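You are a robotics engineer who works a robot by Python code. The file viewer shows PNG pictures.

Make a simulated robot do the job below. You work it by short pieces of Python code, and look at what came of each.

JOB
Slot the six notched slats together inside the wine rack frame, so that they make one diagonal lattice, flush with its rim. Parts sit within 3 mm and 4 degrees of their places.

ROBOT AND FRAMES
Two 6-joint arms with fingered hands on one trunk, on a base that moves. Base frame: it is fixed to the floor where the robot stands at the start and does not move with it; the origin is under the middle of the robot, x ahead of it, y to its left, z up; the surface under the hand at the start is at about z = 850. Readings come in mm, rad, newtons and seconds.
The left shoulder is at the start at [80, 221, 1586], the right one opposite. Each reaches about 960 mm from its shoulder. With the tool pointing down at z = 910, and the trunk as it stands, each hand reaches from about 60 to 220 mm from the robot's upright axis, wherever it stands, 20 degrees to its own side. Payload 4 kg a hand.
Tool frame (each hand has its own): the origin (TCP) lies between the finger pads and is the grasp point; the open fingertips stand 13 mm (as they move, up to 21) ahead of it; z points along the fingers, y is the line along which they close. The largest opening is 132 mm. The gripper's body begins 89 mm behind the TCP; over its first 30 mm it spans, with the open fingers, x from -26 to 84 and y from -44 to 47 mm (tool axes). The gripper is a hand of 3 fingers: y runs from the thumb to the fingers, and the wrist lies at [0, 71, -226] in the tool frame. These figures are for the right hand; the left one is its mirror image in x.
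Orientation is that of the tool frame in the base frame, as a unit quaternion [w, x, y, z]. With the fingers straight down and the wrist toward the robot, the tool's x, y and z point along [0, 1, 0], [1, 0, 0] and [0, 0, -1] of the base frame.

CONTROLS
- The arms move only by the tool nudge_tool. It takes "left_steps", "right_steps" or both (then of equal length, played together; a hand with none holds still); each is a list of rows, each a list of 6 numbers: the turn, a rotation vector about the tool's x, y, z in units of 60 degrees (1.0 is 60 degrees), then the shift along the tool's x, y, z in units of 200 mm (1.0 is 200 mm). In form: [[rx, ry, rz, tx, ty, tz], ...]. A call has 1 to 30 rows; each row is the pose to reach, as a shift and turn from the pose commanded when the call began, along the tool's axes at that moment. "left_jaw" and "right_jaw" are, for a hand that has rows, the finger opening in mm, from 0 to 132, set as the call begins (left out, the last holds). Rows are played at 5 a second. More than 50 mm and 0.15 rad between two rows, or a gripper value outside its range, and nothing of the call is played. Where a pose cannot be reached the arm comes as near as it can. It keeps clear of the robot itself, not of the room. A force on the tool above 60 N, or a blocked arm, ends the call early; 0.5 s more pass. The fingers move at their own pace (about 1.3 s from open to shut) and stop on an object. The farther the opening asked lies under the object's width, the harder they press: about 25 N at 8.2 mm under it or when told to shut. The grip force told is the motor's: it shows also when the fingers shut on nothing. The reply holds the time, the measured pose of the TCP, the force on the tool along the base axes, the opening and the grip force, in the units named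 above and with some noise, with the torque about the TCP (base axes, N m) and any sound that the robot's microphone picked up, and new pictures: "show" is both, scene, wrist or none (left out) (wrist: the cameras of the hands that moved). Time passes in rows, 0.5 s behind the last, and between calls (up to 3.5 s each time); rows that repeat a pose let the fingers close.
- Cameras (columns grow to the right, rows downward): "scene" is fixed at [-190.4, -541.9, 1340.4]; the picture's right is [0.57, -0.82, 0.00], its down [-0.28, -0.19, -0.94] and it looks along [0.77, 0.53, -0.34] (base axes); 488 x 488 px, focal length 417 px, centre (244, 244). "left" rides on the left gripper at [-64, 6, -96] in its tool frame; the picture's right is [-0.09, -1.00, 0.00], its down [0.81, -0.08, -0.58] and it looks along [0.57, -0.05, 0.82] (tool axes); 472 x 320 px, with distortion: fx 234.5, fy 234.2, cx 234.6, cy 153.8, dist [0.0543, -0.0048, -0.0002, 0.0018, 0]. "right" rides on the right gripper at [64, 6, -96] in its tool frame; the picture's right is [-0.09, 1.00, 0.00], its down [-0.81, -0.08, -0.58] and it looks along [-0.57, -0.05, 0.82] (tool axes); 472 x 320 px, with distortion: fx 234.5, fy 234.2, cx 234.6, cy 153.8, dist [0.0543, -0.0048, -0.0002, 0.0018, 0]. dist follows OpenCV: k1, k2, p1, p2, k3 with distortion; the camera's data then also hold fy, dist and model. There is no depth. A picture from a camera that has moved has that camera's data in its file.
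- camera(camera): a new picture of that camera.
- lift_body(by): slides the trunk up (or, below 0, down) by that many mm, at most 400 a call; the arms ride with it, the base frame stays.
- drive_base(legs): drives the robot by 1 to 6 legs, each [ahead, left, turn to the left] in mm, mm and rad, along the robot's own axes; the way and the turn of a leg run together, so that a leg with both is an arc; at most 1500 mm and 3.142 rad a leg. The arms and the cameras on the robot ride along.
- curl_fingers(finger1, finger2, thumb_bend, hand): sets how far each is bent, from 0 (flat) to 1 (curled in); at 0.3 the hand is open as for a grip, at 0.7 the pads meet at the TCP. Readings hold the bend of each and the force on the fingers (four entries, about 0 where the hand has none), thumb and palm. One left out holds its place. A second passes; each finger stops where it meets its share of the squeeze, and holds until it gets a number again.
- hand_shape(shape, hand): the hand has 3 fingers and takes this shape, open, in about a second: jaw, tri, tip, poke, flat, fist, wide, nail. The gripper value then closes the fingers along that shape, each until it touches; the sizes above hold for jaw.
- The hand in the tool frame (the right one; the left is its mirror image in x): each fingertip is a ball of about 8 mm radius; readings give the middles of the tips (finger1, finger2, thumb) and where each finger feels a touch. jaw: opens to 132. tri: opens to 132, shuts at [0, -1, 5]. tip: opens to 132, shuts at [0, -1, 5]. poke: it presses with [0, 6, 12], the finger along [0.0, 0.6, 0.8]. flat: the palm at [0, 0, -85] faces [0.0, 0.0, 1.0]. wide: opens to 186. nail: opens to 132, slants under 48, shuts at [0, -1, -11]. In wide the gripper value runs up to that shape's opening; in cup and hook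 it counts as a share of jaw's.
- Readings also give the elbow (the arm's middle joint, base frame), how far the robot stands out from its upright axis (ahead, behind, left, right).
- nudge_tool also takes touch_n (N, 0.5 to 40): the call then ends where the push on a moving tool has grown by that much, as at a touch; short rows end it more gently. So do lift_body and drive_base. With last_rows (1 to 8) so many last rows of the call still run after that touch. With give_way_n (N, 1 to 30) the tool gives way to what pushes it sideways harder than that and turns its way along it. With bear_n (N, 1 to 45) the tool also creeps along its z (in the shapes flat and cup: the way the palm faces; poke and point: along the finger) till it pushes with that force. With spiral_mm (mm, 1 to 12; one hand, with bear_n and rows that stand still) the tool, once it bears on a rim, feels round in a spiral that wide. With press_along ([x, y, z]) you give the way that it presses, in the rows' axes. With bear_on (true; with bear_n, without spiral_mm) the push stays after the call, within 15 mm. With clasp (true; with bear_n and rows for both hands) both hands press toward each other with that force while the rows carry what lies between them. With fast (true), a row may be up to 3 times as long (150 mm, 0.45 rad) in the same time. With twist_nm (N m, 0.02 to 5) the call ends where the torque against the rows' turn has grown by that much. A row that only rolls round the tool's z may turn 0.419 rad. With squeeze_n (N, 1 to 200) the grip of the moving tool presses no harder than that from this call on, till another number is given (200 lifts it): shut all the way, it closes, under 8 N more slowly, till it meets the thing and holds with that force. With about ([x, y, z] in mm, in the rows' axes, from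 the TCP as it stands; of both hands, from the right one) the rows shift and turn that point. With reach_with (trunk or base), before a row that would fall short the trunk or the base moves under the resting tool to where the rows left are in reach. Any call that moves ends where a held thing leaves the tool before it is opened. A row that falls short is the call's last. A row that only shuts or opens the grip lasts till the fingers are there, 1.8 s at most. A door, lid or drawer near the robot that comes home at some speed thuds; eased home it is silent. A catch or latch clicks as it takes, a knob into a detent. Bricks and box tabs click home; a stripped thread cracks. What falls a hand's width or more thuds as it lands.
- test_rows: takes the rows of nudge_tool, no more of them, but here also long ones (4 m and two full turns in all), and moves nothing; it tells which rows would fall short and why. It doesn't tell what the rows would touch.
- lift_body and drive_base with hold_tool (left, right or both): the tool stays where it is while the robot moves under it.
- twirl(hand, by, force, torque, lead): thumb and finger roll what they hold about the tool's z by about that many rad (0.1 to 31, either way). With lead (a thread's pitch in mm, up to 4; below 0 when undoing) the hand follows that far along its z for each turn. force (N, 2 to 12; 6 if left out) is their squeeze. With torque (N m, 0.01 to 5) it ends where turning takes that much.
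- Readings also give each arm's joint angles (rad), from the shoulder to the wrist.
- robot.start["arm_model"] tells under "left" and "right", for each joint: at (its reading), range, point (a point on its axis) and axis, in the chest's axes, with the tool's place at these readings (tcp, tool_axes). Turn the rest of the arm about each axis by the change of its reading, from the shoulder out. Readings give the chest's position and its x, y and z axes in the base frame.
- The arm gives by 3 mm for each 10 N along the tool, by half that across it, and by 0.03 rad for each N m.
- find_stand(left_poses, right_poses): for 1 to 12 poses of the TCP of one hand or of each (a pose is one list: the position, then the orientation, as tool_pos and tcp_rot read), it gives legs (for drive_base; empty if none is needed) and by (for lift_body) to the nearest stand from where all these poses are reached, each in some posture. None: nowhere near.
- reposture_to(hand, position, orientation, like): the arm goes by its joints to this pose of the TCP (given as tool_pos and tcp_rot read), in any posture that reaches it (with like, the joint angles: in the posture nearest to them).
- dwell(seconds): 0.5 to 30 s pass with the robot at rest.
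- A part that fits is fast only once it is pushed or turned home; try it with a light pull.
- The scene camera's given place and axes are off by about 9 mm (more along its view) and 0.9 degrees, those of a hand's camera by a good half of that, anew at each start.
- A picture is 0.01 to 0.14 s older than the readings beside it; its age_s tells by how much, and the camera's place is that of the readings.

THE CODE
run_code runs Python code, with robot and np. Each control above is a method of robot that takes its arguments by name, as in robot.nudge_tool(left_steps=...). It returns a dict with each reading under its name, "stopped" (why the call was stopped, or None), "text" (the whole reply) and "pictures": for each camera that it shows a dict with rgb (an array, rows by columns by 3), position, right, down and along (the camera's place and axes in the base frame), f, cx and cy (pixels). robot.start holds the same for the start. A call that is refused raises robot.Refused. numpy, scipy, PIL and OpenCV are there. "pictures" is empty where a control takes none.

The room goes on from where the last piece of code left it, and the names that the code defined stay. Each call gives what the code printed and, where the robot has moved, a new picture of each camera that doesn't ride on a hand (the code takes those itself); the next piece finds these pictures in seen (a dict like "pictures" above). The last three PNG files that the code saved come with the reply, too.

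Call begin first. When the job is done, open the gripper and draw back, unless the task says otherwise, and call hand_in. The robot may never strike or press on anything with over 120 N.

Request:
begin()

```text
The code runs in /workdir/runs/start0.
clock: 0.0
left_tool_pos: [441.8, 593.4, 985.9]
left_tcp_rot: [-0.001, 0.707, 0.707, -0.001]
left_ft_force: [0.0, -0.2, -0.5]
left_torque: [0.0, -0.01, 0.02]
left_opening: 131.8
left_gripper_force: 0.0
left_shape: jaw
left_bend: [0.3, 0.3, 0.3]
left_finger forces: [0.1, 0.0, 0.0, 0.1, 0.0, 0.0]
left_fingertips: [[-12.3, 74.3, 5.4], [12.3, 73.5, 5.6], [-0.1, -74.9, 3.5]]
left_joint angles: [0.714, 0.564, 0.0, 0.895, -0.475, -1.977, -0.787]
left_elbow: [257.1, 372.2, 1290.8]
right_tool_pos: [607.8, -305.4, 985.9]
right_tcp_rot: [0.0, 0.707, 0.707, 0.0]
right_ft_force: [-0.2, 0.1, -0.7]
right_torque: [0.0, -0.06, -0.02]
right_opening: 131.7
right_gripper_force: 0.0
right_shape: jaw
right_bend: [0.3, 0.3, 0.3]
right_finger forces: [0.0, 0.0, 0.0, 0.0, 0.1, 0.0]
right_fingertips: [[12.3, 74.3, 5.2], [-12.0, 74.2, 4.9], [-0.1, -74.5, 3.9]]
right_joint angles: [0.143, 0.726, 0.0, 0.606, -0.103, -2.021, -0.155]
right_elbow: [356.5, -261.8, 1331.7]
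trunk travel left (down, up): [-839.0, 1.0]
robot x, y, heading: [0.5, -2.4, -0.0]
stands out: [738.0, 290.0, 649.0, 350.0]
chest position: [5.5, 1.9, 1586.2]
chest axes: [[1.0, 0.0, -0.0031], [0.0, 1.0, -0.0008], [0.0031, 0.0008, 1.0]]
at 0 s; pictures: scene
```

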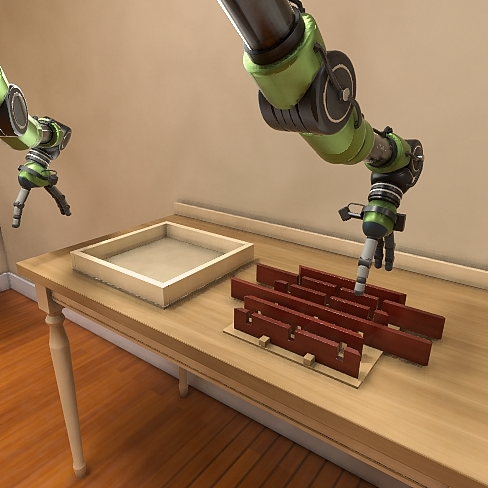

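```python
from PIL import Image
import json
print(robot.start.keys())
print(robot.start['text'] if 'text' in robot.start else '')
print(robot.start['arm_model'])
def save(p,name,scale=2,crop=None):
    im=Image.fromarray(p['rgb'])
    if crop: im=im.crop(crop)
    im=im.resize((int(im.width*scale),int(im.height*scale)),Image.LANCZOS); im.save(name)
r=robot.camera(camera='scene'); S0=r['pictures']['scene']
print({k:v for k,v in S0.items() if k!='rgb'})
save(S0,'s.png',4,(200,220,470,420))
r=robot.camera(camera='right'); p=r['pictures']['right']; save(p,'r.png',2)
print({k:v for k,v in p.items() if k!='rgb'})
r=robot.camera(camera='left'); p=r['pictures']['left']; save(p,'l.png',2)
print({k:v for k,v in p.items() if k!='rgb'})
```

```text
dict_keys(['stopped', 'text', 'clock', 'left_tool_pos', 'left_tcp_rot', 'left_ft_force', 'left_torque', 'left_opening', 'left_gripper_force', 'left_shape', 'left_bend', 'left_finger forces', 'left_fingertips', 'left_joint angles', 'left_elbow', 'right_tool_pos', 'right_tcp_rot', 'right_ft_force', 'right_torque', 'right_opening', 'right_gripper_force', 'right_shape', 'right_bend', 'right_finger forces', 'right_fingertips', 'right_joint angles', 'right_elbow', 'trunk travel left (down, up)', 'robot x, y, heading', 'stands out', 'chest position', 'chest axes', 'pictures', 'arm_model'])
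clock: 0.0
left_tool_pos: [441.8, 593.4, 985.9]
left_tcp_rot: [-0.001, 0.707, 0.707, -0.001]
left_ft_force: [0.0, -0.2, -0.5]
left_torque: [0.0, -0.01, 0.02]
left_opening: 131.8
left_gripper_force: 0.0
left_shape: jaw
left_bend: [0.3, 0.3, 0.3]
left_finger forces: [0.1, 0.0, 0.0, 0.1, 0.0, 0.0]
left_fingertips: [[-12.3, 74.3, 5.4], [12.3, 73.5, 5.6], [-0.1, -74.9, 3.5]]
left_joint angles: [0.714, 0.564, 0.0, 0.895, -0.475, -1.977, -0.787]
left_elbow: [257.1, 372.2, 1290.8]
right_tool_pos: [607.8, -305.4, 985.9]
right_tcp_rot: [0.0, 0.707, 0.707, 0.0]
right_ft_force: [-0.2, 0.1, -0.7]
right_torque: [0.0, -0.06, -0.02]
right_opening: 131.7
right_gripper_force: 0.0
right_shape: jaw
right_bend: [0.3, 0.3, 0.3]
right_finger forces: [0.0, 0.0, 0.0, 0.0, 0.1, 0.0]
right_fingertips: [[12.3, 74.3, 5.2], [-12.0, 74.2, 4.9], [-0.1, -74.5, 3.9]]
right_joint angles: [0.143, 0.726, 0.0, 0.606, -0.103, -2.021, -0.155]
right_elbow: [356.5, -261.8, 1331.7]
trunk travel left (down, up): [-839.0, 1.0]
robot x, y, heading: [0.5, -2.4, -0.0]
stands out: [738.0, 290.0, 649.0, 350.0]
chest position: [5.5, 1.9, 1586.2]
chest axes: [[1.0, 0.0, -0.0031], [0.0, 1.0, -0.0008], [0.0031, 0.0008, 1.0]]
{'left': {'at': [0.71384, 0.56426, 0.0, 0.89448, -0.47438, -1.97798, -0.78697], 'range': [[-1.8675, 1.8675], [-1.15192, 2.16421], [0.0, 0.0], [0.03491, 2.56563], [-2.86234, 2.86234], [-2.00713, 2.00713], [-3.00197, 3.00197]], 'point': [[74.7, 219.5, 104.2], [75.0, 219.6, 0.5], [120.8, 259.1, -94.3], [251.8, 372.2, -295.3], [330.9, 440.6, -345.0], [505.7, 592.0, -370.3], [461.0, 592.0, -424.2]], 'axis': [[-0.0031, -0.0008, 1.0], [0.6547, -0.7559, 0.0015], [0.0, 0.0, 0.0], [0.6547, -0.7559, 0.0015], [-0.7515, -0.6507, 0.1089], [0.5453, -0.7055, -0.4527], [0.6386, -0.0002, 0.7695]], 'slides': [False, False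, False, False, False, False, False], 'tcp': [436.2, 592.1, -596.3], 'tool_axes': [[-0.0003, 1.0, 0.0005], [1.0, 0.0003, 0.0055], [0.0055, 0.0005, -1.0]]}, 'right': {'at': [0.14364, 0.72676, 0.0, 0.60598, -0.1021, -2.02179, -0.15516], 'range': [[-1.8675, 1.8675], [-1.15192, 2.16421], [0.0, 0.0], [0.03491, 2.56563], [-2.86234, 2.86234], [-2.00713, 2.00713], [-3.00197, 3.00197]], 'point': [[74.7, -222.1, 103.8], [75.0, -222.0, 0.2], [149.3, -232.7, -83.6], [350.5, -261.6, -254.0], [447.1, -275.5, -316.4], [670.9, -307.8, -370.5], [626.2, -307.7, -424.4]], 'axis': [[0.0031, 0.0008, -1.0], [-0.1432, -0.9897, -0.0012], [0.0, 0.0, 0.0], [-0.1432, -0.9897, -0.0012], [0.9625, -0.1389, -0.2329], [-0.1189, -0.9881, 0.098], [-0.6389, 0.0006, -0.7693]], 'slides': [False, False, False, False, False, False, False], 'tcp': [601.4, -307.6, -596.5], 'tool_axes': [[0.0, 1.0, 0.0008], [1.0, 0.0, 0.005], [0.005, 0.0008, -1.0]]}}
{'position': array([-190.4, -541.9, 1340.4]), 'right': array([ 0.5688, -0.8225,  0.    ]), 'down': array([-0.2817, -0.1948, -0.9395]), 'along': array([ 0.7727,  0.5344, -0.3425]), 'f': 416.8, 'cx': 244.0, 'cy': 244.0, 'age_s': 0.094}
{'position': array([ 612.5, -241.5, 1082.7]), 'right': array([ 9.959e-01, -9.100e-02, -2.000e-04]), 'down': array([-0.0742, -0.8131,  0.5774]), 'along': array([-0.0528, -0.5751, -0.8165]), 'f': 234.5, 'cx': 234.6, 'cy': 153.8, 'fy': 234.2, 'dist': array([ 0.0543, -0.0048, -0.0002,  0.0018,  0.    ]), 'model': 'radial', 'age_s': 0.033}
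{'position': array([ 446.9,  530.6, 1082.5]), 'right': array([-0.9958, -0.0923,  0.0013]), 'down': array([-0.0749,  0.8154,  0.574 ]), 'along': array([-0.0541,  0.5714, -0.8189]), 'f': 234.5, 'cx': 234.6, 'cy': 153.8, 'fy': 234.2, 'dist': array([ 0.0543, -0.0048, -0.0002,  0.0018,  0.    ]), 'model': 'radial', 'age_s': 0.036}
at 0 s; pictures: s.png, r.png, l.png
```

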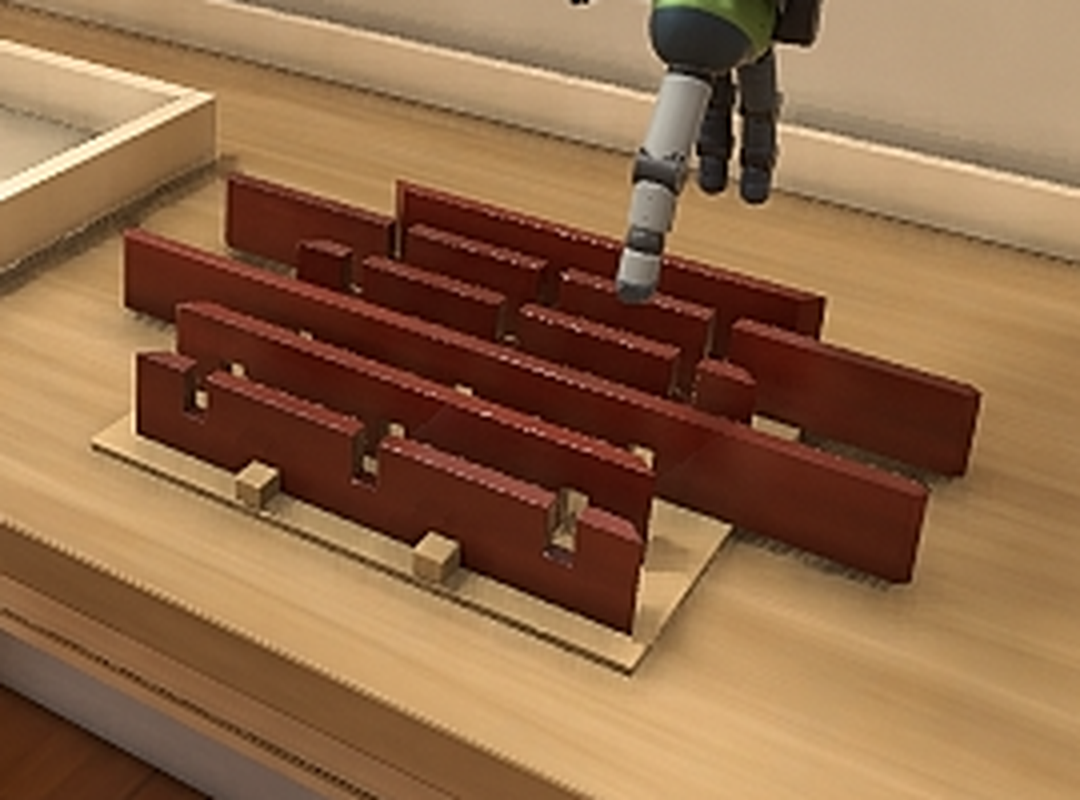

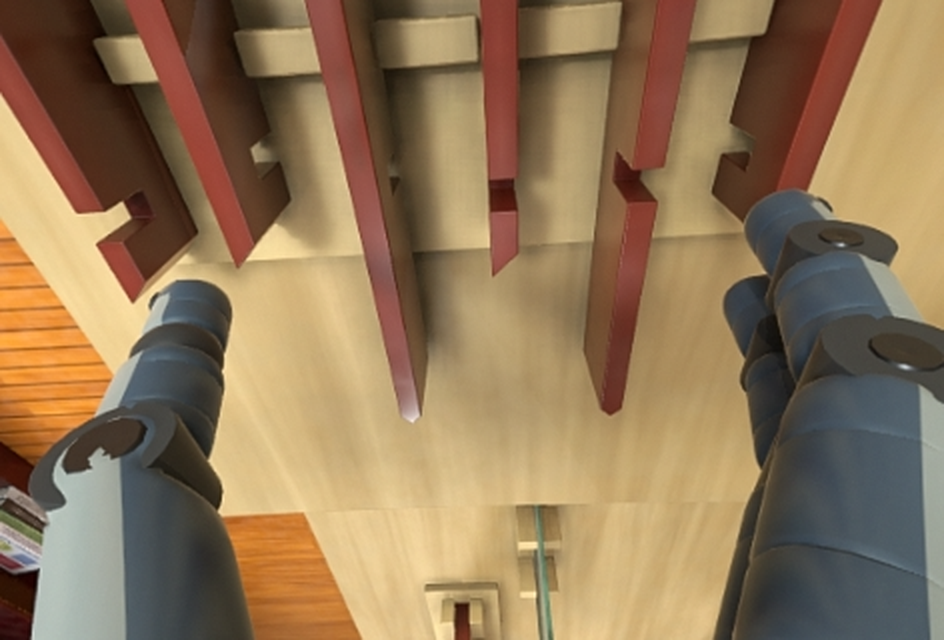

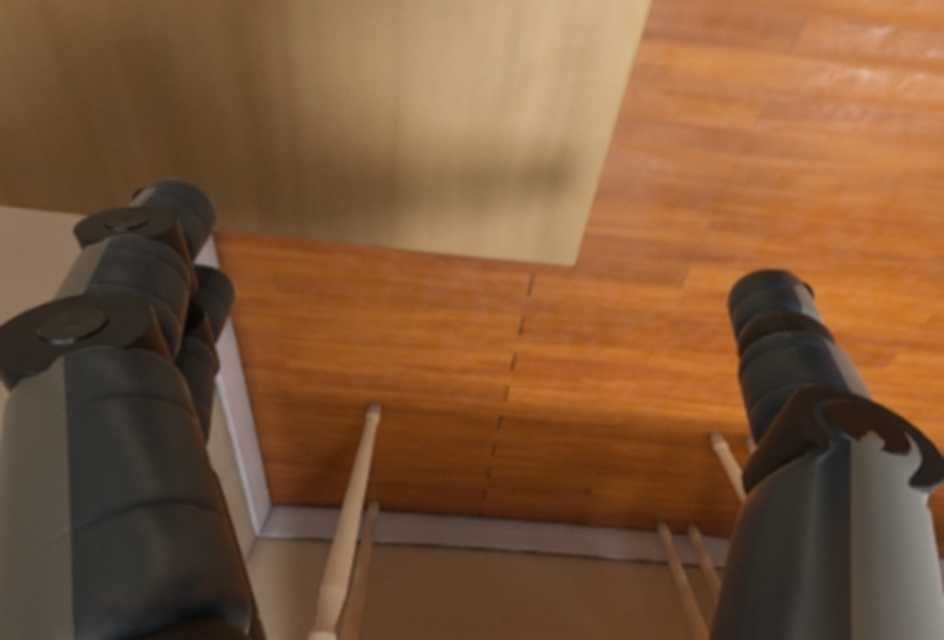

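```python
import cv2, pickle, time
from scipy.spatial.transform import Rotation as Rot, Slerp
from scipy.optimize import least_squares
np.set_printoptions(precision=2,suppress=True,linewidth=160)
def q2R(q): return Rot.from_quat([q[1],q[2],q[3],q[0]]).as_matrix()
def R2q(R):
    q=Rot.from_matrix(R).as_quat(); return [q[3],q[0],q[1],q[2]]
def ray(p,uv):
    uv=np.array(uv,float).reshape(-1,2)
    K=np.array([[p['f'],0,p['cx']],[0,p.get('fy',p['f']),p['cy']],[0,0,1]])
    n=cv2.undistortPoints(uv.reshape(-1,1,2),K,np.array(p.get('dist',np.zeros(5)),float)).reshape(-1,2)
    d=n[:,:1]*p['right']+n[:,1:]*p['down']+p['along']
    return d/np.linalg.norm(d,axis=1,keepdims=True)
def onz(p,uv,z):
    d=ray(p,uv); t=(z-p['position'][2])/d[:,2]
    return p['position']+d*t[:,None]
def proj(p,X):
    X=np.array(X,float).reshape(-1,3)-p['position']
    c=np.stack([X@p['right'],X@p['down'],X@p['along']],1)
    x=c[:,0]/c[:,2]; y=c[:,1]/c[:,2]
    k1,k2,p1,p2,k3=p.get('dist',np.zeros(5)); r2=x*x+y*y
    f=1+k1*r2+k2*r2**2+k3*r2**3
    xd=x*f+2*p1*x*y+p2*(r2+2*x*x); yd=y*f+p1*(r2+2*y*y)+2*p2*x*y
    return np.stack([xd*p['f']+p['cx'],yd*p.get('fy',p['f'])+p['cy']],1)
print(onz(S0,[(73,271),(164,307),(254,259)],850))
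print(onz(S0,[(71,252),(163,286),(254,243),(166,222)],900))
print(onz(S0,[(223,331),(357,388),(383,351)],850))
save(S0,'s.png',4,(50,200,280,330))
AM=robot.start['arm_model']
def fk(hand,q,chest=None):
    m=AM[hand]; R=np.eye(3); t=np.zeros(3); pts=[]
    for i in range(7):
        a=np.array(m['axis'][i]); pnt=np.array(m['point'][i])
        pts.append(R@pnt+t)
        if np.linalg.norm(a)<.5: continue
        Ri=Rot.from_rotvec(a/np.linalg.norm(a)*(q[i]-m['at'][i])).as_matrix()
        t=t+R@(pnt-Ri@pnt); R=R@Ri
    return R@np.array(m['tcp'])+t, R@np.array(m['tool_axes']).T, np.array(pts)
print(fk('right',robot.start['right_joint angles']))
```

```text
[[443.14 502.74 850.  ]
 [438.1  128.99 850.  ]
 [821.14 119.67 850.  ]]
[[458.48 523.34 900.  ]
 [448.06 137.7  900.  ]
 [828.29 124.87 900.  ]
 [833.69 508.47 900.  ]]
[[ 433.51  -54.62  850.  ]
 [ 419.46 -362.45  850.  ]
 [ 557.42 -365.38  850.  ]]
(array([ 601.16, -307.45, -596.95]), array([[-0.,  1.,  0.],
       [ 1.,  0., -0.],
       [-0.,  0., -1.]]), array([[  74.7 , -222.1 ,  103.8 ],
       [  75.  , -222.  ,    0.2 ],
       [ 149.24, -232.64,  -83.66],
       [ 350.33, -261.4 , -254.21],
       [ 446.9 , -275.23, -316.68],
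       [ 670.68, -307.38, -370.95],
       [ 625.97, -307.37, -424.85]]))
at 0 s; pictures: s.png
```

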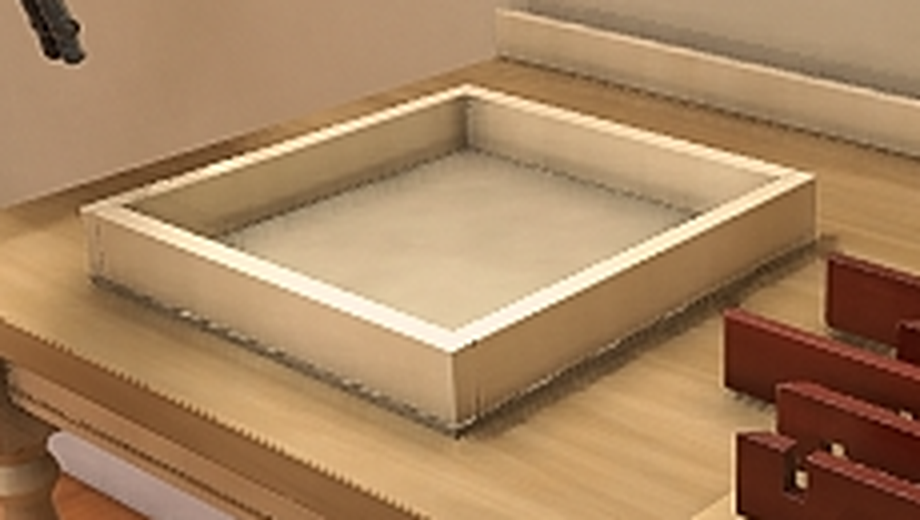

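```python
def Rdown(yaw_deg):
    # tool pointing down; yaw 0: x=[0,1,0], y=[1,0,0]
    R0=np.array([[0,1,0],[1,0,0],[0,0,-1.]]).T
    return Rot.from_euler('z',yaw_deg,degrees=True).as_matrix()@R0
def ik(hand,pos,R,chest,q0=None,n=1):
    m=AM[hand]; rg=np.array(m['range']); idx=[0,1,3,4,5,6]
    best=None
    for k in range(n):
        q=np.array(q0 if (q0 is not None and k==0) else (m['at'] if k==0 else rg[:,0]+np.random.rand(7)*(rg[:,1]-rg[:,0])),float)
        x0=np.clip(q[idx],rg[idx,0]+1e-3,rg[idx,1]-1e-3)
        def f(x):
            qq=np.zeros(7); qq[idx]=x
            p,Rr,_=fk(hand,qq)
            return np.r_[p+chest-pos,200*Rot.from_matrix(Rr@R.T).as_rotvec()]
        s=least_squares(f,x0,bounds=(rg[idx,0],rg[idx,1]),max_nfev=60)
        qq=np.zeros(7); qq[idx]=s.x
        e=np.linalg.norm(s.fun)
        if best is None or e<best[0]-1e-2: best=(e,qq)
    return best
t=time.time()
for cz in (1586,1450,1350,1250):
  for cy in (0,250):
    print('chest',cy,cz)
    ch=np.array([5,cy,cz])
    for pos,yaw in [((460,-205,890),0),((680,-205,890),0),((680,-205,1050),0),((630,315,890),45),((630,315,890),-45),((460,-205,890),180),((680,-205,890),180),((630,315,890),135),((630,315,890),-135)]:
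        e,q=ik('right',np.array(pos),Rdown(yaw),ch,n=2)
        print('  ',pos,yaw,round(e,1),q)
print(time.time()-t)
```

```text
chest 0 1586
   (460, -205, 890) 0 6.5 [-0.04  0.24  0.    1.09  0.03 -2.01  0.04]
   (680, -205, 890) 0 67.4 [-0.03  0.82  0.    0.21  0.02 -1.5   0.02]
   (680, -205, 1050) 0 11.9 [-0.03  1.03  0.    0.21  0.02 -1.9   0.03]
   (630, 315, 890) 45 169.9 [-0.78  0.89  0.    0.21 -0.01 -1.26 -0.01]
   (630, 315, 890) -45 138.8 [-0.71  0.85  0.    0.21  0.82 -0.88  1.  ]
   (460, -205, 890) 180 4.6 [-0.07 -0.16  0.    1.56 -0.1  -0.71 -3.  ]
   (680, -205, 890) 180 4.7 [-0.04  0.57  0.    0.57 -0.11 -0.45 -3.  ]
   (630, 315, 890) 135 138.0 [-0.84  0.85  0.    0.21 -0.83 -0.87 -1.01]
   (630, 315, 890) -135 104.1 [-0.77  0.82  0.    0.21  0.21 -0.12  2.92]
chest 250 1586
   (460, -205, 890) 0 0.0 [ 0.48  0.45  0.    0.78 -0.32 -1.86 -0.47]
   (680, -205, 890) 0 90.3 [ 0.34  0.84  0.    0.21 -0.22 -1.41 -0.26]
   (680, -205, 1050) 0 35.2 [ 0.34  1.05  0.    0.21 -0.22 -1.79 -0.32]
   (630, 315, 890) 45 77.5 [-0.51  0.83  0.    0.21 -0.17 -1.45 -0.22]
   (630, 315, 890) -45 55.4 [-0.39  0.81  0.    0.21  0.66 -1.21  0.87]
   (460, -205, 890) 180 88.3 [ 0.7   0.75  0.    0.03 -2.27  0.71 -1.34]
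   (680, -205, 890) 180 20.6 [ 0.41  0.77  0.    0.21 -2.39  0.37 -1.04]
   (630, 315, 890) 135 33.1 [-0.58  0.78  0.    0.21 -0.86 -0.93 -1.26]
   (630, 315, 890) -135 4.6 [-0.44  0.76  0.    0.21  0.65 -0.36  2.26]
chest 0 1450
   (460, -205, 890) 0 103.1 [-0.04  0.92  0.    0.03  0.03 -2.01  0.04]
   (680, -205, 890) 0 18.7 [-0.03  1.    0.    0.21  0.02 -1.84  0.02]
   (680, -205, 1050) 0 29.4 [-0.03  1.28  0.    0.03  0.02 -2.01  0.03]
   (630, 315, 890) 45 121.9 [-0.78  1.05  0.    0.21 -0.01 -1.53 -0.01]
   (630, 315, 890) -45 84.9 [-0.7   1.02  0.    0.21  0.74 -1.11  1.17]
   (460, -205, 890) 180 10.0 [-0.09 -0.19  0.    1.99 -0.11 -1.1  -3.  ]
   (680, -205, 890) 180 13.5 [-0.06  0.41  0.    1.25 -0.11 -0.96 -3.  ]
   (630, 315, 890) 135 83.9 [-0.85  1.02  0.    0.21 -0.74 -1.09 -1.18]
   (630, 315, 890) -135 42.1 [-0.76  1.    0.    0.2   0.12 -0.38  3.  ]
chest 250 1450
   (460, -205, 890) 0 72.1 [ 0.48  0.98  0.    0.03 -0.31 -1.93 -0.45]
   (680, -205, 890) 0 41.9 [ 0.34  1.02  0.    0.21 -0.22 -1.74 -0.31]
   (680, -205, 1050) 0 7.4 [ 0.33  1.28  0.    0.09 -0.24 -2.01 -0.37]
   (630, 315, 890) 45 28.9 [-0.51  1.01  0.    0.21 -0.18 -1.79 -0.26]
   (630, 315, 890) -45 3.8 [-0.38  0.99  0.    0.21  0.63 -1.52  1.02]
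   (460, -205, 890) 180 0.0 [ 0.65  0.02  0.    1.78 -2.72  1.24 -0.67]
   (680, -205, 890) 180 0.0 [ 0.42  0.58  0.    0.98 -2.81  0.93 -0.53]
   (630, 315, 890) 135 0.0 [-0.59  0.68  0.    0.81 -0.7  -1.38 -1.66]
   (630, 315, 890) -135 0.0 [-0.44  0.49  0.    1.13  0.27 -0.97  2.72]
chest 0 1350
   (460, -205, 890) 0 142.8 [ 0.04 -0.18  0.    2.09 -2.86  2.01 -2.97]
   (680, -205, 890) 0 4.8 [-0.03  1.21  0.    0.03  0.02 -1.97  0.03]
   (680, -205, 1050) 0 83.8 [-0.03  1.4   0.    0.03  0.02 -2.01  0.04]
   (630, 315, 890) 45 98.3 [-0.77  1.18  0.    0.21 -0.01 -1.73 -0.01]
   (630, 315, 890) -45 58.2 [-0.69  1.15  0.    0.21  0.71 -1.28  1.28]
   (460, -205, 890) 180 15.2 [-0.1  -0.12  0.    2.22 -0.11 -1.4  -3.  ]
   (680, -205, 890) 180 18.3 [-0.06  0.44  0.    1.49 -0.1  -1.24 -3.  ]
   (630, 315, 890) 135 57.2 [-0.86  1.15  0.    0.21 -0.71 -1.27 -1.3 ]
   (630, 315, 890) -135 15.5 [-0.76  1.17  0.    0.14  0.12 -0.57  3.  ]
chest 250 1350
   (460, -205, 890) 0 112.8 [ 0.5   1.1   0.    0.03 -0.34 -2.01 -0.58]
   (680, -205, 890) 0 17.3 [ 0.34  1.15  0.    0.21 -0.23 -1.95 -0.35]
   (680, -205, 1050) 0 41.2 [ 0.34  1.43  0.    0.03 -0.26 -2.01 -0.43]
   (630, 315, 890) 45 3.9 [-0.51  1.14  0.    0.21 -0.19 -2.01 -0.3 ]
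   (630, 315, 890) -45 0.0 [-0.38  0.82  0.    0.83  0.67 -1.9   1.31]
   (460, -205, 890) 180 0.0 [ 0.65  0.09  0.    2.    0.4  -1.5   2.59]
   (680, -205, 890) 180 0.0 [ 0.42  0.58  0.    1.26  0.28 -1.21  2.71]
   (630, 315, 890) 135 0.0 [-0.59  0.66  0.    1.13 -0.68 -1.62 -1.86]
   (630, 315, 890) -135 0.0 [-0.44  0.51  0.    1.38  0.23 -1.24  2.8 ]
chest 0 1250
   (460, -205, 890) 0 185.6 [-0.13 -0.25  0.    2.36  2.86  2.01  3.  ]
   (680, -205, 890) 0 52.0 [-0.03  1.33  0.    0.03  0.02 -2.01  0.03]
   (680, -205, 1050) 0 129.5 [-0.03  1.53  0.    0.03  0.03 -2.01  0.05]
   (630, 315, 890) 45 83.6 [-0.77  1.31  0.    0.21 -0.01 -1.9  -0.01]
   (630, 315, 890) -45 41.6 [-0.69  1.28  0.    0.21  0.69 -1.44  1.39]
   (460, -205, 890) 180 21.7 [-0.08  0.05  0.    2.38 -0.09 -1.73 -3.  ]
   (680, -205, 890) 180 22.6 [-0.05  0.54  0.    1.64 -0.08 -1.48 -3.  ]
   (630, 315, 890) 135 40.4 [-0.86  1.28  0.    0.21 -0.69 -1.42 -1.41]
   (630, 315, 890) -135 13.9 [-0.75  1.36  0.    0.03  0.12 -0.72  3.  ]
chest 250 1250
   (460, -205, 890) 0 165.4 [ 0.53  1.22  0.    0.03 -0.38 -2.01 -0.78]
   (680, -205, 890) 0 12.3 [ 0.34  1.36  0.    0.03 -0.24 -2.01 -0.38]
   (680, -205, 1050) 0 83.3 [ 0.35  1.56  0.    0.03 -0.29 -2.01 -0.53]
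   (630, 315, 890) 45 30.8 [-0.51  1.34  0.    0.03 -0.2  -2.01 -0.33]
   (630, 315, 890) -45 21.6 [-0.38  0.87  0.    1.    0.74 -2.01  1.5 ]
   (460, -205, 890) 180 0.0 [ 0.65  0.23  0.    2.15  0.4  -1.77  2.7 ]
   (680, -205, 890) 180 2.6 [ 0.42  0.67  0.    1.42 -2.86  1.44 -0.37]
   (630, 315, 890) 135 0.0 [-0.59  0.73  0.    1.3  -0.7  -1.8  -2.01]
   (630, 315, 890) -135 0.0 [-0.44  0.6   0.    1.53  0.22 -1.47  2.85]
8.572580814361572
at 0 s; pictures: none, as the robot has not moved
```

```python
rg=np.array(AM['right']['range'])
def margin(q): 
    idx=[0,1,3,4,5,6]; m=np.minimum(q-rg[:,0],rg[:,1]-q); m[3]-=0.3; return m[idx].min()
poses=[((450,-205,885),180),((690,-205,885),180),((450,-205,1020),180),((690,-205,1020),180),
       ((700,385,885),225),((560,245,885),225),((560,245,1020),225),((700,385,1020),225),((700,245,885),225),((560,385,885),225),
       ((700,385,885),315),((560,245,885),315),((700,245,885),315),((560,385,885),315),((700,245,980),315),((560,385,980),315),((560,245,980),315)]
t=time.time()
for cx in (5,60):
 for cz in (1500,1440,1380):
  for cy in (300,380,460):
    ch=np.array([cx,cy,cz]); out=[]
    for pos,yaw in poses:
        q0=[0,0.5,0,1.2,0.4,-1.2,2.6 if yaw<300 else 1.3]
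        e,q=ik('right',np.array(pos),Rdown(yaw),ch,q0=q0)
        out.append(-e if e>1 else margin(q))
    print(ch,np.array(out))
print(time.time()-t)
pl=robot.camera(camera='left')['pictures']['left']
print(onz(pl,[(250,272),(130,267),(470,285)],0), onz(pl,[(287,132),(325,0),(0,103)],850))
r=robot.dwell(seconds=0.5); print(r['right_tool_pos'],r['right_tcp_rot'],r['right_joint angles'])
```

```text
[   5  300 1500] [  0.72  -1.58   0.38   0.4  -12.48   0.49   0.34   0.29   0.36   0.19 -66.18   0.17 -42.69   0.28 -13.28   0.16 -15.04]
[   5  380 1500] [  0.85 -28.92   0.52   0.38   0.18   0.67   0.45   0.39   0.45   0.35 -50.64   0.07 -37.04   0.27  -7.74   0.02 -38.56]
[   5  460 1500] [  0.7  -61.57   0.55 -15.74   0.39   0.79   0.45   0.5    0.45   0.53 -40.74   0.   -37.06   0.14  -7.93 -21.34 -57.48]
[   5  300 1440] [  0.55   0.44   0.28   0.35   0.27   0.42   0.29   0.24   0.57   0.14 -46.34   0.02 -23.11   0.24   0.01   0.03 -43.57]
[   5  380 1440] [  0.7   -5.91   0.38   0.5    0.48   0.59   0.34   0.34   0.7    0.29 -30.98 -19.97 -17.56   0.1    0.04 -23.63 -66.72]
[   5  460 1440] [  0.72 -38.31   0.42  -2.48   0.6    0.62   0.34   0.44   0.71   0.46 -21.19 -38.53 -17.7   -2.66  -2.11 -49.7  -86.05]
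[   5  300 1380] [  0.41   0.42   0.2    0.3    0.3    0.36   0.24   0.2    0.49   0.11 -30.14 -27.44  -6.94   0.1   -3.66 -19.49 -68.47]
[   5  380 1380] [  0.56   0.31   0.25   0.44   0.41   0.48   0.26   0.29   0.61   0.25 -14.82 -50.77  -1.39  -7.06 -16.81 -49.08 -91.57]
[   5  460 1380] [   0.58  -19.71    0.3     0.21    0.52    0.48    0.2     0.39    0.7     0.39   -5.01  -69.88   -1.6   -33.66  -15.84  -74.53 -111.42]
[  60  300 1500] [  0.6    0.53   0.27   0.41   0.35   0.43   0.3    0.21   0.59   0.09 -35.11   0.11 -11.04   0.33   0.09   0.11 -24.01]
[  60  380 1500] [  0.77  -0.01   0.45   0.56   0.48   0.61   0.28   0.32   0.74   0.28 -19.19   0.    -5.32   0.2   -2.19  -4.43 -47.22]
[  60  460 1500] [  0.78 -32.73   0.47   0.31   0.63   0.61   0.28   0.45   0.79   0.49  -9.05 -18.03  -5.51   0.08 -15.04 -30.11 -66.92]
[  60  300 1440] [  0.44   0.49   0.16   0.35   0.27   0.37   0.22   0.17   0.5    0.06 -15.14  -7.33   0.21   0.18 -14.14  -2.87 -50.19]
[  60  380 1440] [  0.63   0.47   0.31   0.49   0.4    0.45   0.17   0.28   0.64   0.23  -0.01 -30.75   0.1    0.06 -37.25 -31.14 -73.26]
[  60  460 1440] [  0.64  -9.99   0.34   0.52   0.53   0.45   0.17   0.39   0.76   0.42   0.18 -50.25   0.04 -13.53 -39.69 -56.2  -93.33]
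[  60  300 1380] [  0.3    0.42   0.08   0.31   0.22   0.31   0.14   0.14   0.43   0.04   0.03 -35.24   0.02   0.06 -45.02 -27.85 -74.05]
[  60  380 1380] [  0.48   0.58   0.17   0.44   0.34   0.31   0.09   0.24   0.56   0.19   0.12 -58.35 -17.43 -15.93 -70.02 -55.21 -97.34]
[  60  460 1380] [   0.5     0.23    0.21    0.58    0.46    0.31    0.09    0.34    0.61    0.34    0.    -78.2   -28.19  -41.29  -89.06  -80.08 -117.95]
10.610042333602905
[[  131.07  2504.1      0.  ]
 [ 1132.28  2504.65     0.  ]
 [-1730.77  2457.1      0.  ]] [[375.25 657.35 850.  ]
 [372.67 533.95 850.  ]
 [673.86 652.09 850.  ]]
[607.5, -305.0, 985.8] [0.001, 0.707, 0.707, -0.001] [0.143, 0.726, 0.0, 0.606, -0.103, -2.023, -0.154]
at 1 s; pictures: scene
```

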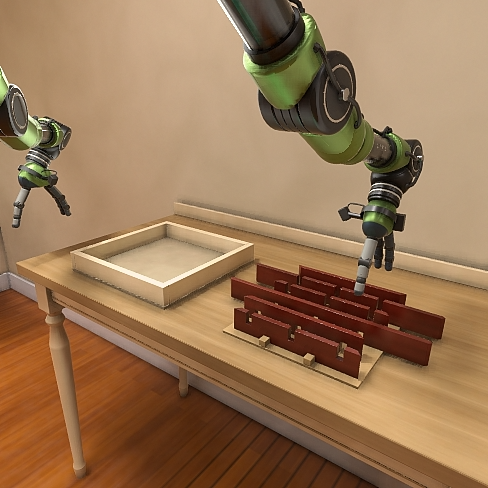

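```python
LAST={}
def upd(r):
    for k,v in r.items():
        if k not in('pictures','text'): LAST[k]=v
    return r
upd(robot.dwell(seconds=0.5))
def pose(hand='right',r=None):
    r=r or LAST
    return np.array(r[hand+'_tool_pos'],float), q2R(r[hand+'_tcp_rot'])
def rows_for(p0,R0,path):
    rows=[]
    for p,R in path:
        rv=Rot.from_matrix(R0.T@R).as_rotvec()/np.radians(60)
        rows.append([float(x) for x in np.r_[rv,R0.T@(np.array(p)-p0)/200]])
    return rows
def interp(p0,R0,p1,R1,step=30,astep=0.1,ease=True):
    p1=np.array(p1,float); rv=Rot.from_matrix(R0.T@R1).as_rotvec()
    L=max(np.linalg.norm(p1-p0)/step,np.linalg.norm(rv)/astep)
    n=max(1,int(np.ceil(L)))
    if ease and n>2:
        w=np.r_[0.35,0.7,np.ones(n-2),0.7,0.35]; s=np.cumsum(w)/w.sum()
    else: s=np.arange(1,n+1)/n
    return [(p0+(p1-p0)*k, R0@Rot.from_rotvec(rv*k).as_matrix()) for k in s]
def brief(hand='right'):
    r=LAST; p,R=pose(hand)
    print(hand,'pos',p,'F',r[hand+'_ft_force'],'T',r[hand+'_torque'],'open',r[hand+'_opening'],'gf',r[hand+'_gripper_force'],'q',r[hand+'_joint angles'],'stopped',r['stopped'])
def chest(): return np.array(LAST['chest position'],float)
r=robot.camera(camera='right'); print(r.keys()); print(r['text'])
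for hand in ('right','left'):
    q=np.array(LAST[hand+'_joint angles']); p0,R0=pose(hand)
    pa,Ra,_=fk(hand,q)
    path=[]
    for s in np.linspace(0,1,9)[1:]:
        qq=q.copy(); qq[3]+=0.5*s; qq[5]+=0.05*s
        pb,Rb,_=fk(hand,qq); path.append((p0+pb-pa,Rb@Ra.T@R0))
    rows=rows_for(p0,R0,path); print(path[-1][0])
    print(robot.test_rows(**{hand+'_steps':rows})['text'])
    r=upd(robot.nudge_tool(**{hand+'_steps':rows})); brief(hand)
print(r['text'])
```

```text
dict_keys(['stopped', 'text', 'taken', 'pictures'])
taken
[ 750.59 -325.96 1152.36]
every row is in reach
right fingertips at the last pose, as now bent (base frame): [[815.0, -315.0, 1187.0], [814.0, -339.0, 1189.0], [687.0, -330.0, 1112.0]]
right pos [ 750.  -328.5 1155. ] F [0.2, -0.5, -0.4] T [-0.01, 0.05, 0.03] open 131.7 gf 0.1 q [0.148, 0.724, 0.0, 1.119, -0.098, -1.986, -0.155] stopped None
[ 531.87  672.5  1161.7 ]
every row is in reach
left fingertips at the last pose, as now bent (base frame): [[602.0, 656.0, 1184.0], [600.0, 678.0, 1192.0], [464.0, 680.0, 1131.0]]
left pos [ 531.7  671.8 1163.4] F [0.7, 0.3, 0.5] T [-0.01, 0.03, 0.0] open 131.8 gf 0.0 q [0.716, 0.56, 0.0, 1.408, -0.475, -1.941, -0.789] stopped None
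clock: 6.6
left_tool_pos: [531.7, 671.8, 1163.4]
left_tcp_rot: [0.017, 0.687, 0.675, 0.267]
left_ft_force: [0.7, 0.3, 0.5]
left_torque: [-0.01, 0.03, 0.0]
left_opening: 131.8
left_gripper_force: 0.0
left_shape: jaw
left_bend: [0.3, 0.3, 0.3]
left_finger forces: [0.0, 0.0, 0.0, 0.0, 0.0, 0.1]
left_fingertips: [[-12.3, 74.3, 5.4], [12.3, 73.5, 5.6], [-0.1, -74.9, 3.5]]
left_joint angles: [0.716, 0.56, 0.0, 1.408, -0.475, -1.941, -0.789]
left_elbow: [254.5, 373.5, 1293.2]
right_tool_pos: [749.9, -328.5, 1154.9]
right_tcp_rot: [0.215, 0.681, 0.681, 0.161]
right_ft_force: [0.9, -0.4, 0.4]
right_torque: [-0.03, 0.01, 0.02]
right_opening: 131.7
right_gripper_force: 0.0
right_shape: jaw
right_bend: [0.3, 0.3, 0.3]
right_finger forces: [0.0, 0.1, 0.0, 0.0, 0.1, 0.0]
right_fingertips: [[12.3, 74.3, 5.2], [-12.0, 74.2, 4.9], [-0.1, -74.5, 3.9]]
right_joint angles: [0.148, 0.724, 0.0, 1.119, -0.098, -1.986, -0.155]
right_elbow: [353.6, -260.4, 1331.8]
left joints allow a turn about the tool's z of: [2.094, -0.175]
trunk travel left (down, up): [-839.0, 1.0]
robot x, y, heading: [0.5, -2.4, -0.0]
stands out: [827.0, 290.0, 692.0, 362.0]
chest position: [5.6, 1.9, 1586.2]
chest axes: [[1.0, 0.0, -0.0032], [0.0, 1.0, -0.0007], [0.0032, 0.0007, 1.0]]
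at 7 s; pictures: scene
```

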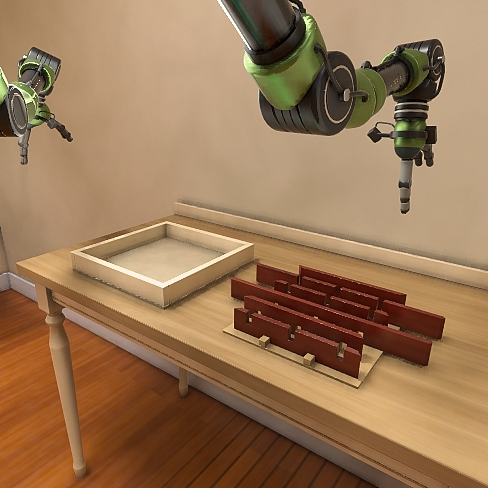

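```python
e,q=ik('right',np.array((520,-380,1150)),Rdown(195),chest(),q0=[0.3,0.3,0,1.4,0.3,-1.1,2.5]); print(e,q)
r=upd(robot.reposture_to(hand='right',position=[520,-380,1150],orientation=R2q(Rdown(195)),like=[float(x) for x in q])); brief()
e,q=ik('left',np.array((430,420,1180)),Rdown(165),chest(),q0=[0.5,0.3,0,1.4,0.3,-1.1,2.5],n=6); print(e,q)
e,q=ik('left',np.array((430,420,1180)),Rdown(165),chest(),q0=[0.5,0.3,0,1.4,-0.3,-1.1,-2.5]); print(e,q)
```

```text
3.7666699864719456e-13 [ 0.45  0.17  0.    1.96  0.43 -1.57  2.56]
right pos [ 520.1 -379.8 1150.6] F [-0.3, -1.1, -0.1] T [-0.03, 0.01, 0.01] open 131.7 gf 0.1 q [0.454, 0.171, 0.0, 1.972, 0.438, -1.576, 2.56] stopped None
3.725292650275257e-13 [ 0.66  0.08  0.    2.18  0.55 -1.77  2.47]
164.62232318672037 [ 0.23 -0.17  0.    2.33 -0.23 -1.3  -3.  ]
at 10 s; pictures: scene
```

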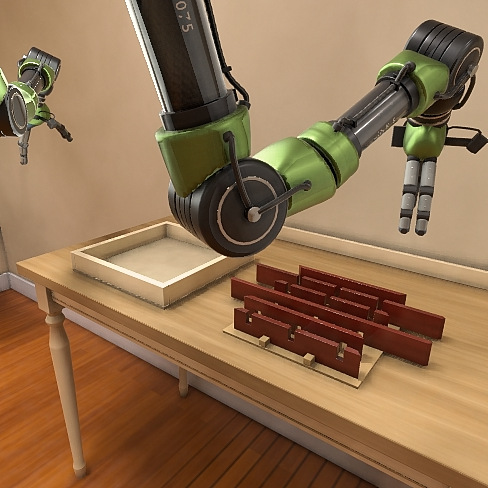

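```python
e,q=ik('left',np.array((440,440,1200)),Rdown(165),chest(),q0=[0.66,0.08,0,2.18,0.55,-1.77,2.47]); print(e,q)
r=upd(robot.reposture_to(hand='left',position=[440,440,1200],orientation=R2q(Rdown(165)),like=[float(x) for x in q])); brief('left')
r=upd(robot.drive_base(legs=[[40,330,0]])); print(r['text'])
```

```text
3.076777142941481e-12 [ 0.68  0.16  0.    2.15  0.57 -1.82  2.48]
left pos [ 439.1  438.  1199.1] F [0.3, 0.0, -0.7] T [0.02, 0.0, 0.0] open 131.8 gf 0.3 q [0.688, 0.157, 0.0, 2.162, 0.571, -1.817, 2.477] stopped None
clock: 17.3
left_tool_pos: [480.1, 770.4, 1201.2]
left_tcp_rot: [0.002, -0.609, 0.793, 0.0]
left_ft_force: [-1.0, -0.1, 0.5]
left_torque: [0.0, 0.01, 0.01]
left_opening: 131.8
left_gripper_force: 0.0
left_shape: jaw
left_bend: [0.3, 0.3, 0.3]
left_finger forces: [0.0, 0.1, 0.0, 0.1, 0.0, 0.0]
left_fingertips: [[-12.3, 74.3, 5.4], [12.3, 73.5, 5.6], [-0.1, -74.9, 3.5]]
left_joint angles: [0.688, 0.157, 0.0, 2.159, 0.571, -1.815, 2.475]
left_elbow: [193.5, 616.0, 1223.1]
right_tool_pos: [559.7, -50.5, 1149.1]
right_tcp_rot: [0.0, 0.794, -0.608, -0.001]
right_ft_force: [0.1, 0.2, -0.1]
right_torque: [0.01, -0.01, -0.04]
right_opening: 131.7
right_gripper_force: 0.0
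right_shape: jaw
right_bend: [0.3, 0.3, 0.3]
right_finger forces: [0.1, 0.0, 0.0, 0.0, 0.0, 0.1]
right_fingertips: [[12.3, 74.3, 5.2], [-12.0, 74.2, 4.9], [-0.1, -74.5, 3.9]]
right_joint angles: [0.452, 0.171, 0.0, 1.972, 0.435, -1.576, 2.559]
right_elbow: [210.3, 66.9, 1220.9]
trunk travel left (down, up): [-839.0, 1.0]
robot x, y, heading: [40.5, 332.9, 0.005]
stands out: [605.0, 290.0, 527.0, 474.0]
chest position: [43.5, 329.9, 1585.9]
chest axes: [[1.0, 0.0013, -0.0017], [-0.0012, 1.0, 0.0019], [0.0017, -0.0019, 1.0]]
at 17 s; pictures: scene
```

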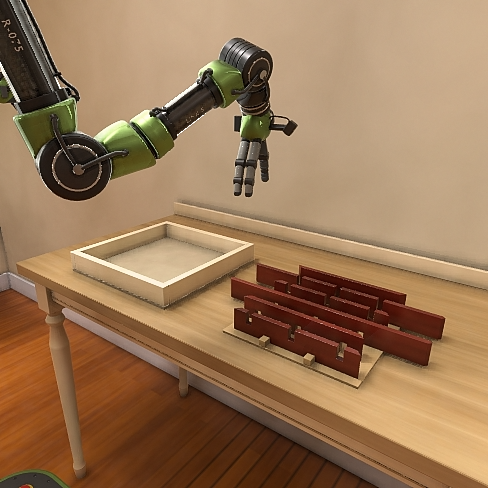

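```python
r=upd(robot.lift_body(by=-110)); brief(); brief('left'); print(chest())
def Rt(yaw,tilt=0):
    # tilt>0: tool z leans toward +x_tool (wrist toward -x_tool)
    return Rdown(yaw)@Rot.from_euler('y',tilt,degrees=True).as_matrix()
def goto(p1,R1,hand='right',step=35,astep=0.11,via=None,test=True,**kw):
    p0,R0=pose(hand); path=[]; a,A=p0,R0
    for b,B in (via or [])+[(np.array(p1,float),R1)]:
        path+=interp(a,A,b,B,step,astep); a,A=np.array(b,float),B
    while path:
        seg,path=path[:30],path[30:]
        p0,R0=pose(hand)
        rows=rows_for(p0,R0,seg)
        if test:
            t=robot.test_rows(**{hand+'_steps':rows})['text']
            if not t.startswith('every row is in reach'):
                print('NOT REACHABLE',t); raise RuntimeError('reach')
        r=upd(robot.nudge_tool(**{hand+'_steps':rows},**kw))
        if r['stopped']: print('STOPPED',r['stopped']); break
    return r
def snap(hand='right',n=3):
    ps=[robot.camera(camera=hand)['pictures'][hand] for i in range(n)]
    p=dict(ps[0]); p['rgb']=np.clip(np.mean([x['rgb'].astype(float) for x in ps],0)+.5,0,255).astype(np.uint8)
    for k in('position','right','down','along'): p[k]=np.mean([x[k] for x in ps],0)
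    p['sd']=(np.std([x['position'] for x in ps],0),np.std([x['along'] for x in ps],0)*1000)
    p['hand']=hand
    return p
goto((570,-170,1060),Rt(180,30)); brief()
upd(robot.dwell(seconds=0.5))
p=snap(n=6); print(p['sd'],p['position'],p['along']); save(p,'a.png',2.5)
V={'r1':p}
for i in range(5):
    upd(robot.dwell(seconds=0.5)); print(LAST['right_tool_pos'],LAST['right_tcp_rot'],LAST['clock'])
```

```text
right pos [ 560.7  -48.4 1041. ] F [0.5, 0.1, 0.7] T [-0.01, 0.01, 0.0] open 131.7 gf 0.0 q [0.45, 0.173, 0.0, 1.974, 0.435, -1.578, 2.56] stopped None
left pos [ 481.3  773.5 1090.6] F [-0.2, 0.2, 0.0] T [-0.05, 0.02, -0.03] open 131.8 gf 0.1 q [0.688, 0.161, 0.0, 2.161, 0.571, -1.817, 2.477] stopped None
[  43.9  332.1 1476.5]
right pos [ 569.8 -168.9 1058.8] F [-0.4, 0.5, -0.1] T [0.04, -0.03, 0.0] open 131.7 gf 0.1 q [0.421, 0.166, 0.0, 1.944, -0.093, -1.271, 2.519] stopped None
(array([0., 0., 0.]), array([0., 0., 0.])) [ 563.3 -175.4 1173.9] [ 0.05  0.09 -0.99]
[569.9, -168.7, 1058.7] [-0.182, -0.683, 0.684, -0.18] 22.9
[570.0, -168.7, 1058.7] [-0.183, -0.683, 0.683, -0.181] 23.4
[570.0, -168.7, 1058.7] [-0.183, -0.683, 0.683, -0.181] 23.9
[570.0, -168.7, 1058.7] [-0.183, -0.683, 0.683, -0.181] 24.4
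[570.0, -168.7, 1058.7] [-0.183, -0.683, 0.683, -0.181] 24.9
at 25 s; pictures: scene, a.png
```

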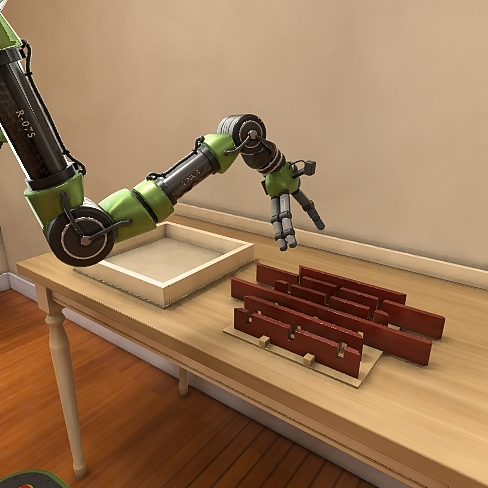

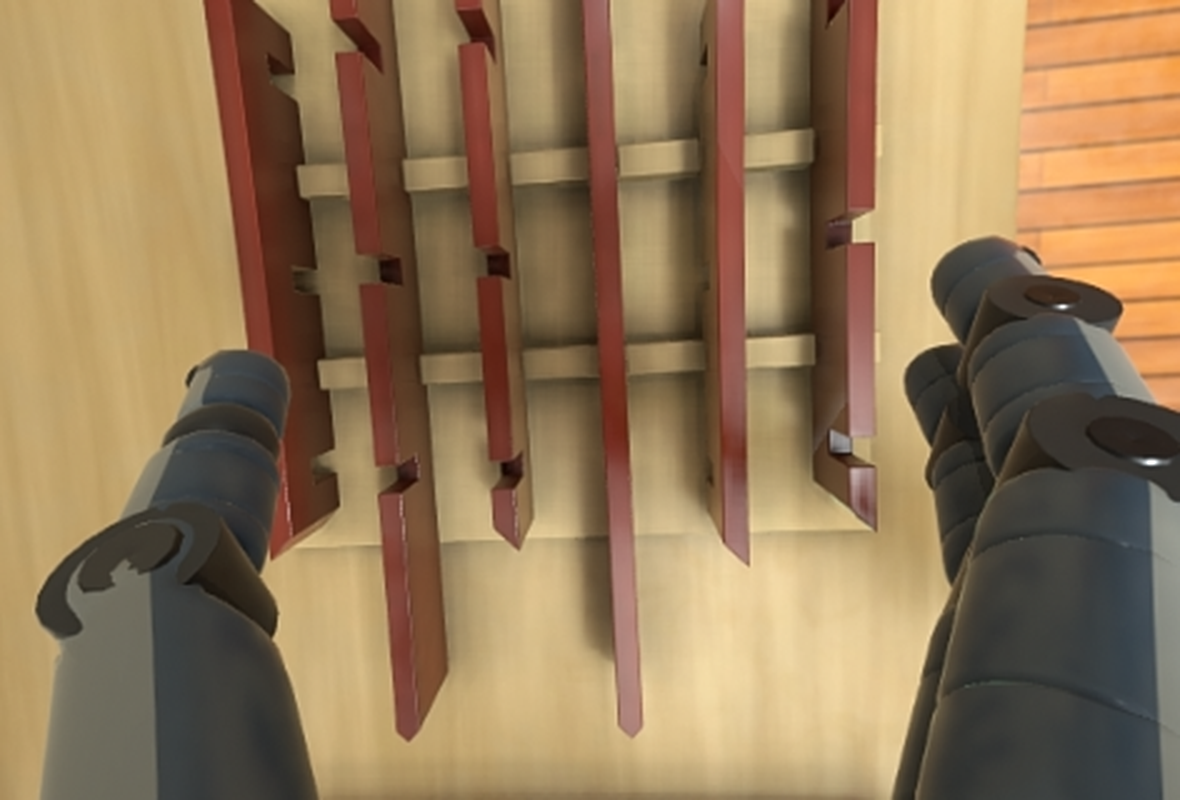

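```python
def snap(hand='right',settle=0.5):
    if settle: upd(robot.dwell(seconds=settle))
    p=dict(robot.camera(camera=hand)['pictures'][hand]); p['hand']=hand
    p['tp'],p['tR']=pose(hand); p['q']=LAST[hand+'_joint angles']
    return p
upd(robot.hand_shape(shape='wide',hand='right'))
V={}
V['r1']=snap()
# nominal hand-eye
p=V['r1']; Rc=np.stack([p['right'],p['down'],p['along']],1)
print(p['tR'].T@(p['position']-p['tp'])); print(np.round(p['tR'].T@Rc,4).tolist())
for name,pos,R in [('r2',(570,-300,1040),Rt(180,30)),('r3',(570,-330,1000),Rt(180,0)),('r4',(570,-90,1020),Rt(185,35)),('r5',(560,-200,1100),Rt(225,20)),('r6',(520,-210,1010),Rt(260,10))]:
    try:
        goto(pos,R); V[name]=snap(); brief()
    except RuntimeError: pass
def sheet(ps,name,scale=1.5,cols=2):
    ims=[Image.fromarray(p['rgb'] if isinstance(p,dict) else p) for p in ps]
    ims=[i.resize((int(i.width*scale),int(i.height*scale)),Image.LANCZOS) for i in ims]
    w=max(i.width for i in ims);h=max(i.height for i in ims); rows=(len(ims)+cols-1)//cols
    S=Image.new('RGB',(w*cols,h*rows))
    for k,i in enumerate(ims): S.paste(i,((k%cols)*w,(k//cols)*h))
    S.save(name)
sheet(list(V.values()),'a.png')
```

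```text
[ 62.93   6.96 -96.72]
[[-0.0931, -0.8163, -0.5701], [0.9957, -0.0753, -0.0548], [0.0018, -0.5727, 0.8198]]
right pos [ 569.9 -299.2 1038.2] F [0.7, -0.2, 0.4] T [0.0, -0.02, -0.02] open 185.9 gf 0.1 q [0.67, 0.314, 0.0, 1.677, 0.106, -1.147, 2.278] stopped None
right pos [ 570.  -330.8 1002. ] F [-0.4, -0.2, 0.6] T [-0.01, -0.03, 0.0] open 185.9 gf 0.0 q [0.866, 0.585, 0.0, 1.227, 0.527, -1.342, 2.278] stopped None
right pos [ 570.3  -89.3 1022.2] F [-0.2, 0.6, 0.4] T [0.01, 0.01, -0.01] open 185.9 gf 0.0 q [0.215, 0.023, 0.0, 1.97, -0.251, -1.134, 2.613] stopped None
right pos [ 559.9 -201.5 1098.2] F [0.0, -0.1, 0.1] T [-0.02, 0.0, 0.02] open 185.9 gf 0.1 q [0.749, 0.332, 0.0, 1.892, 0.703, -1.778, 1.798] stopped None
NOT REACHABLE right hand would fall short: row 6, 7, 8 (row 6: joint 5 at its end (1 is at the shoulder); short by 16.0 mm and 0.122 rad; the last pose is in reach with the trunk moved by 100.0 mm; with reach_with the robot looks for a place from which the rows are in reach)
right fingertips at the last pose, as now bent (base frame): [[512.0, -312.0, 1026.0], [488.0, -308.0, 1022.0], [535.0, -108.0, 1026.0]]
at 37 s; pictures: scene, a.png
```

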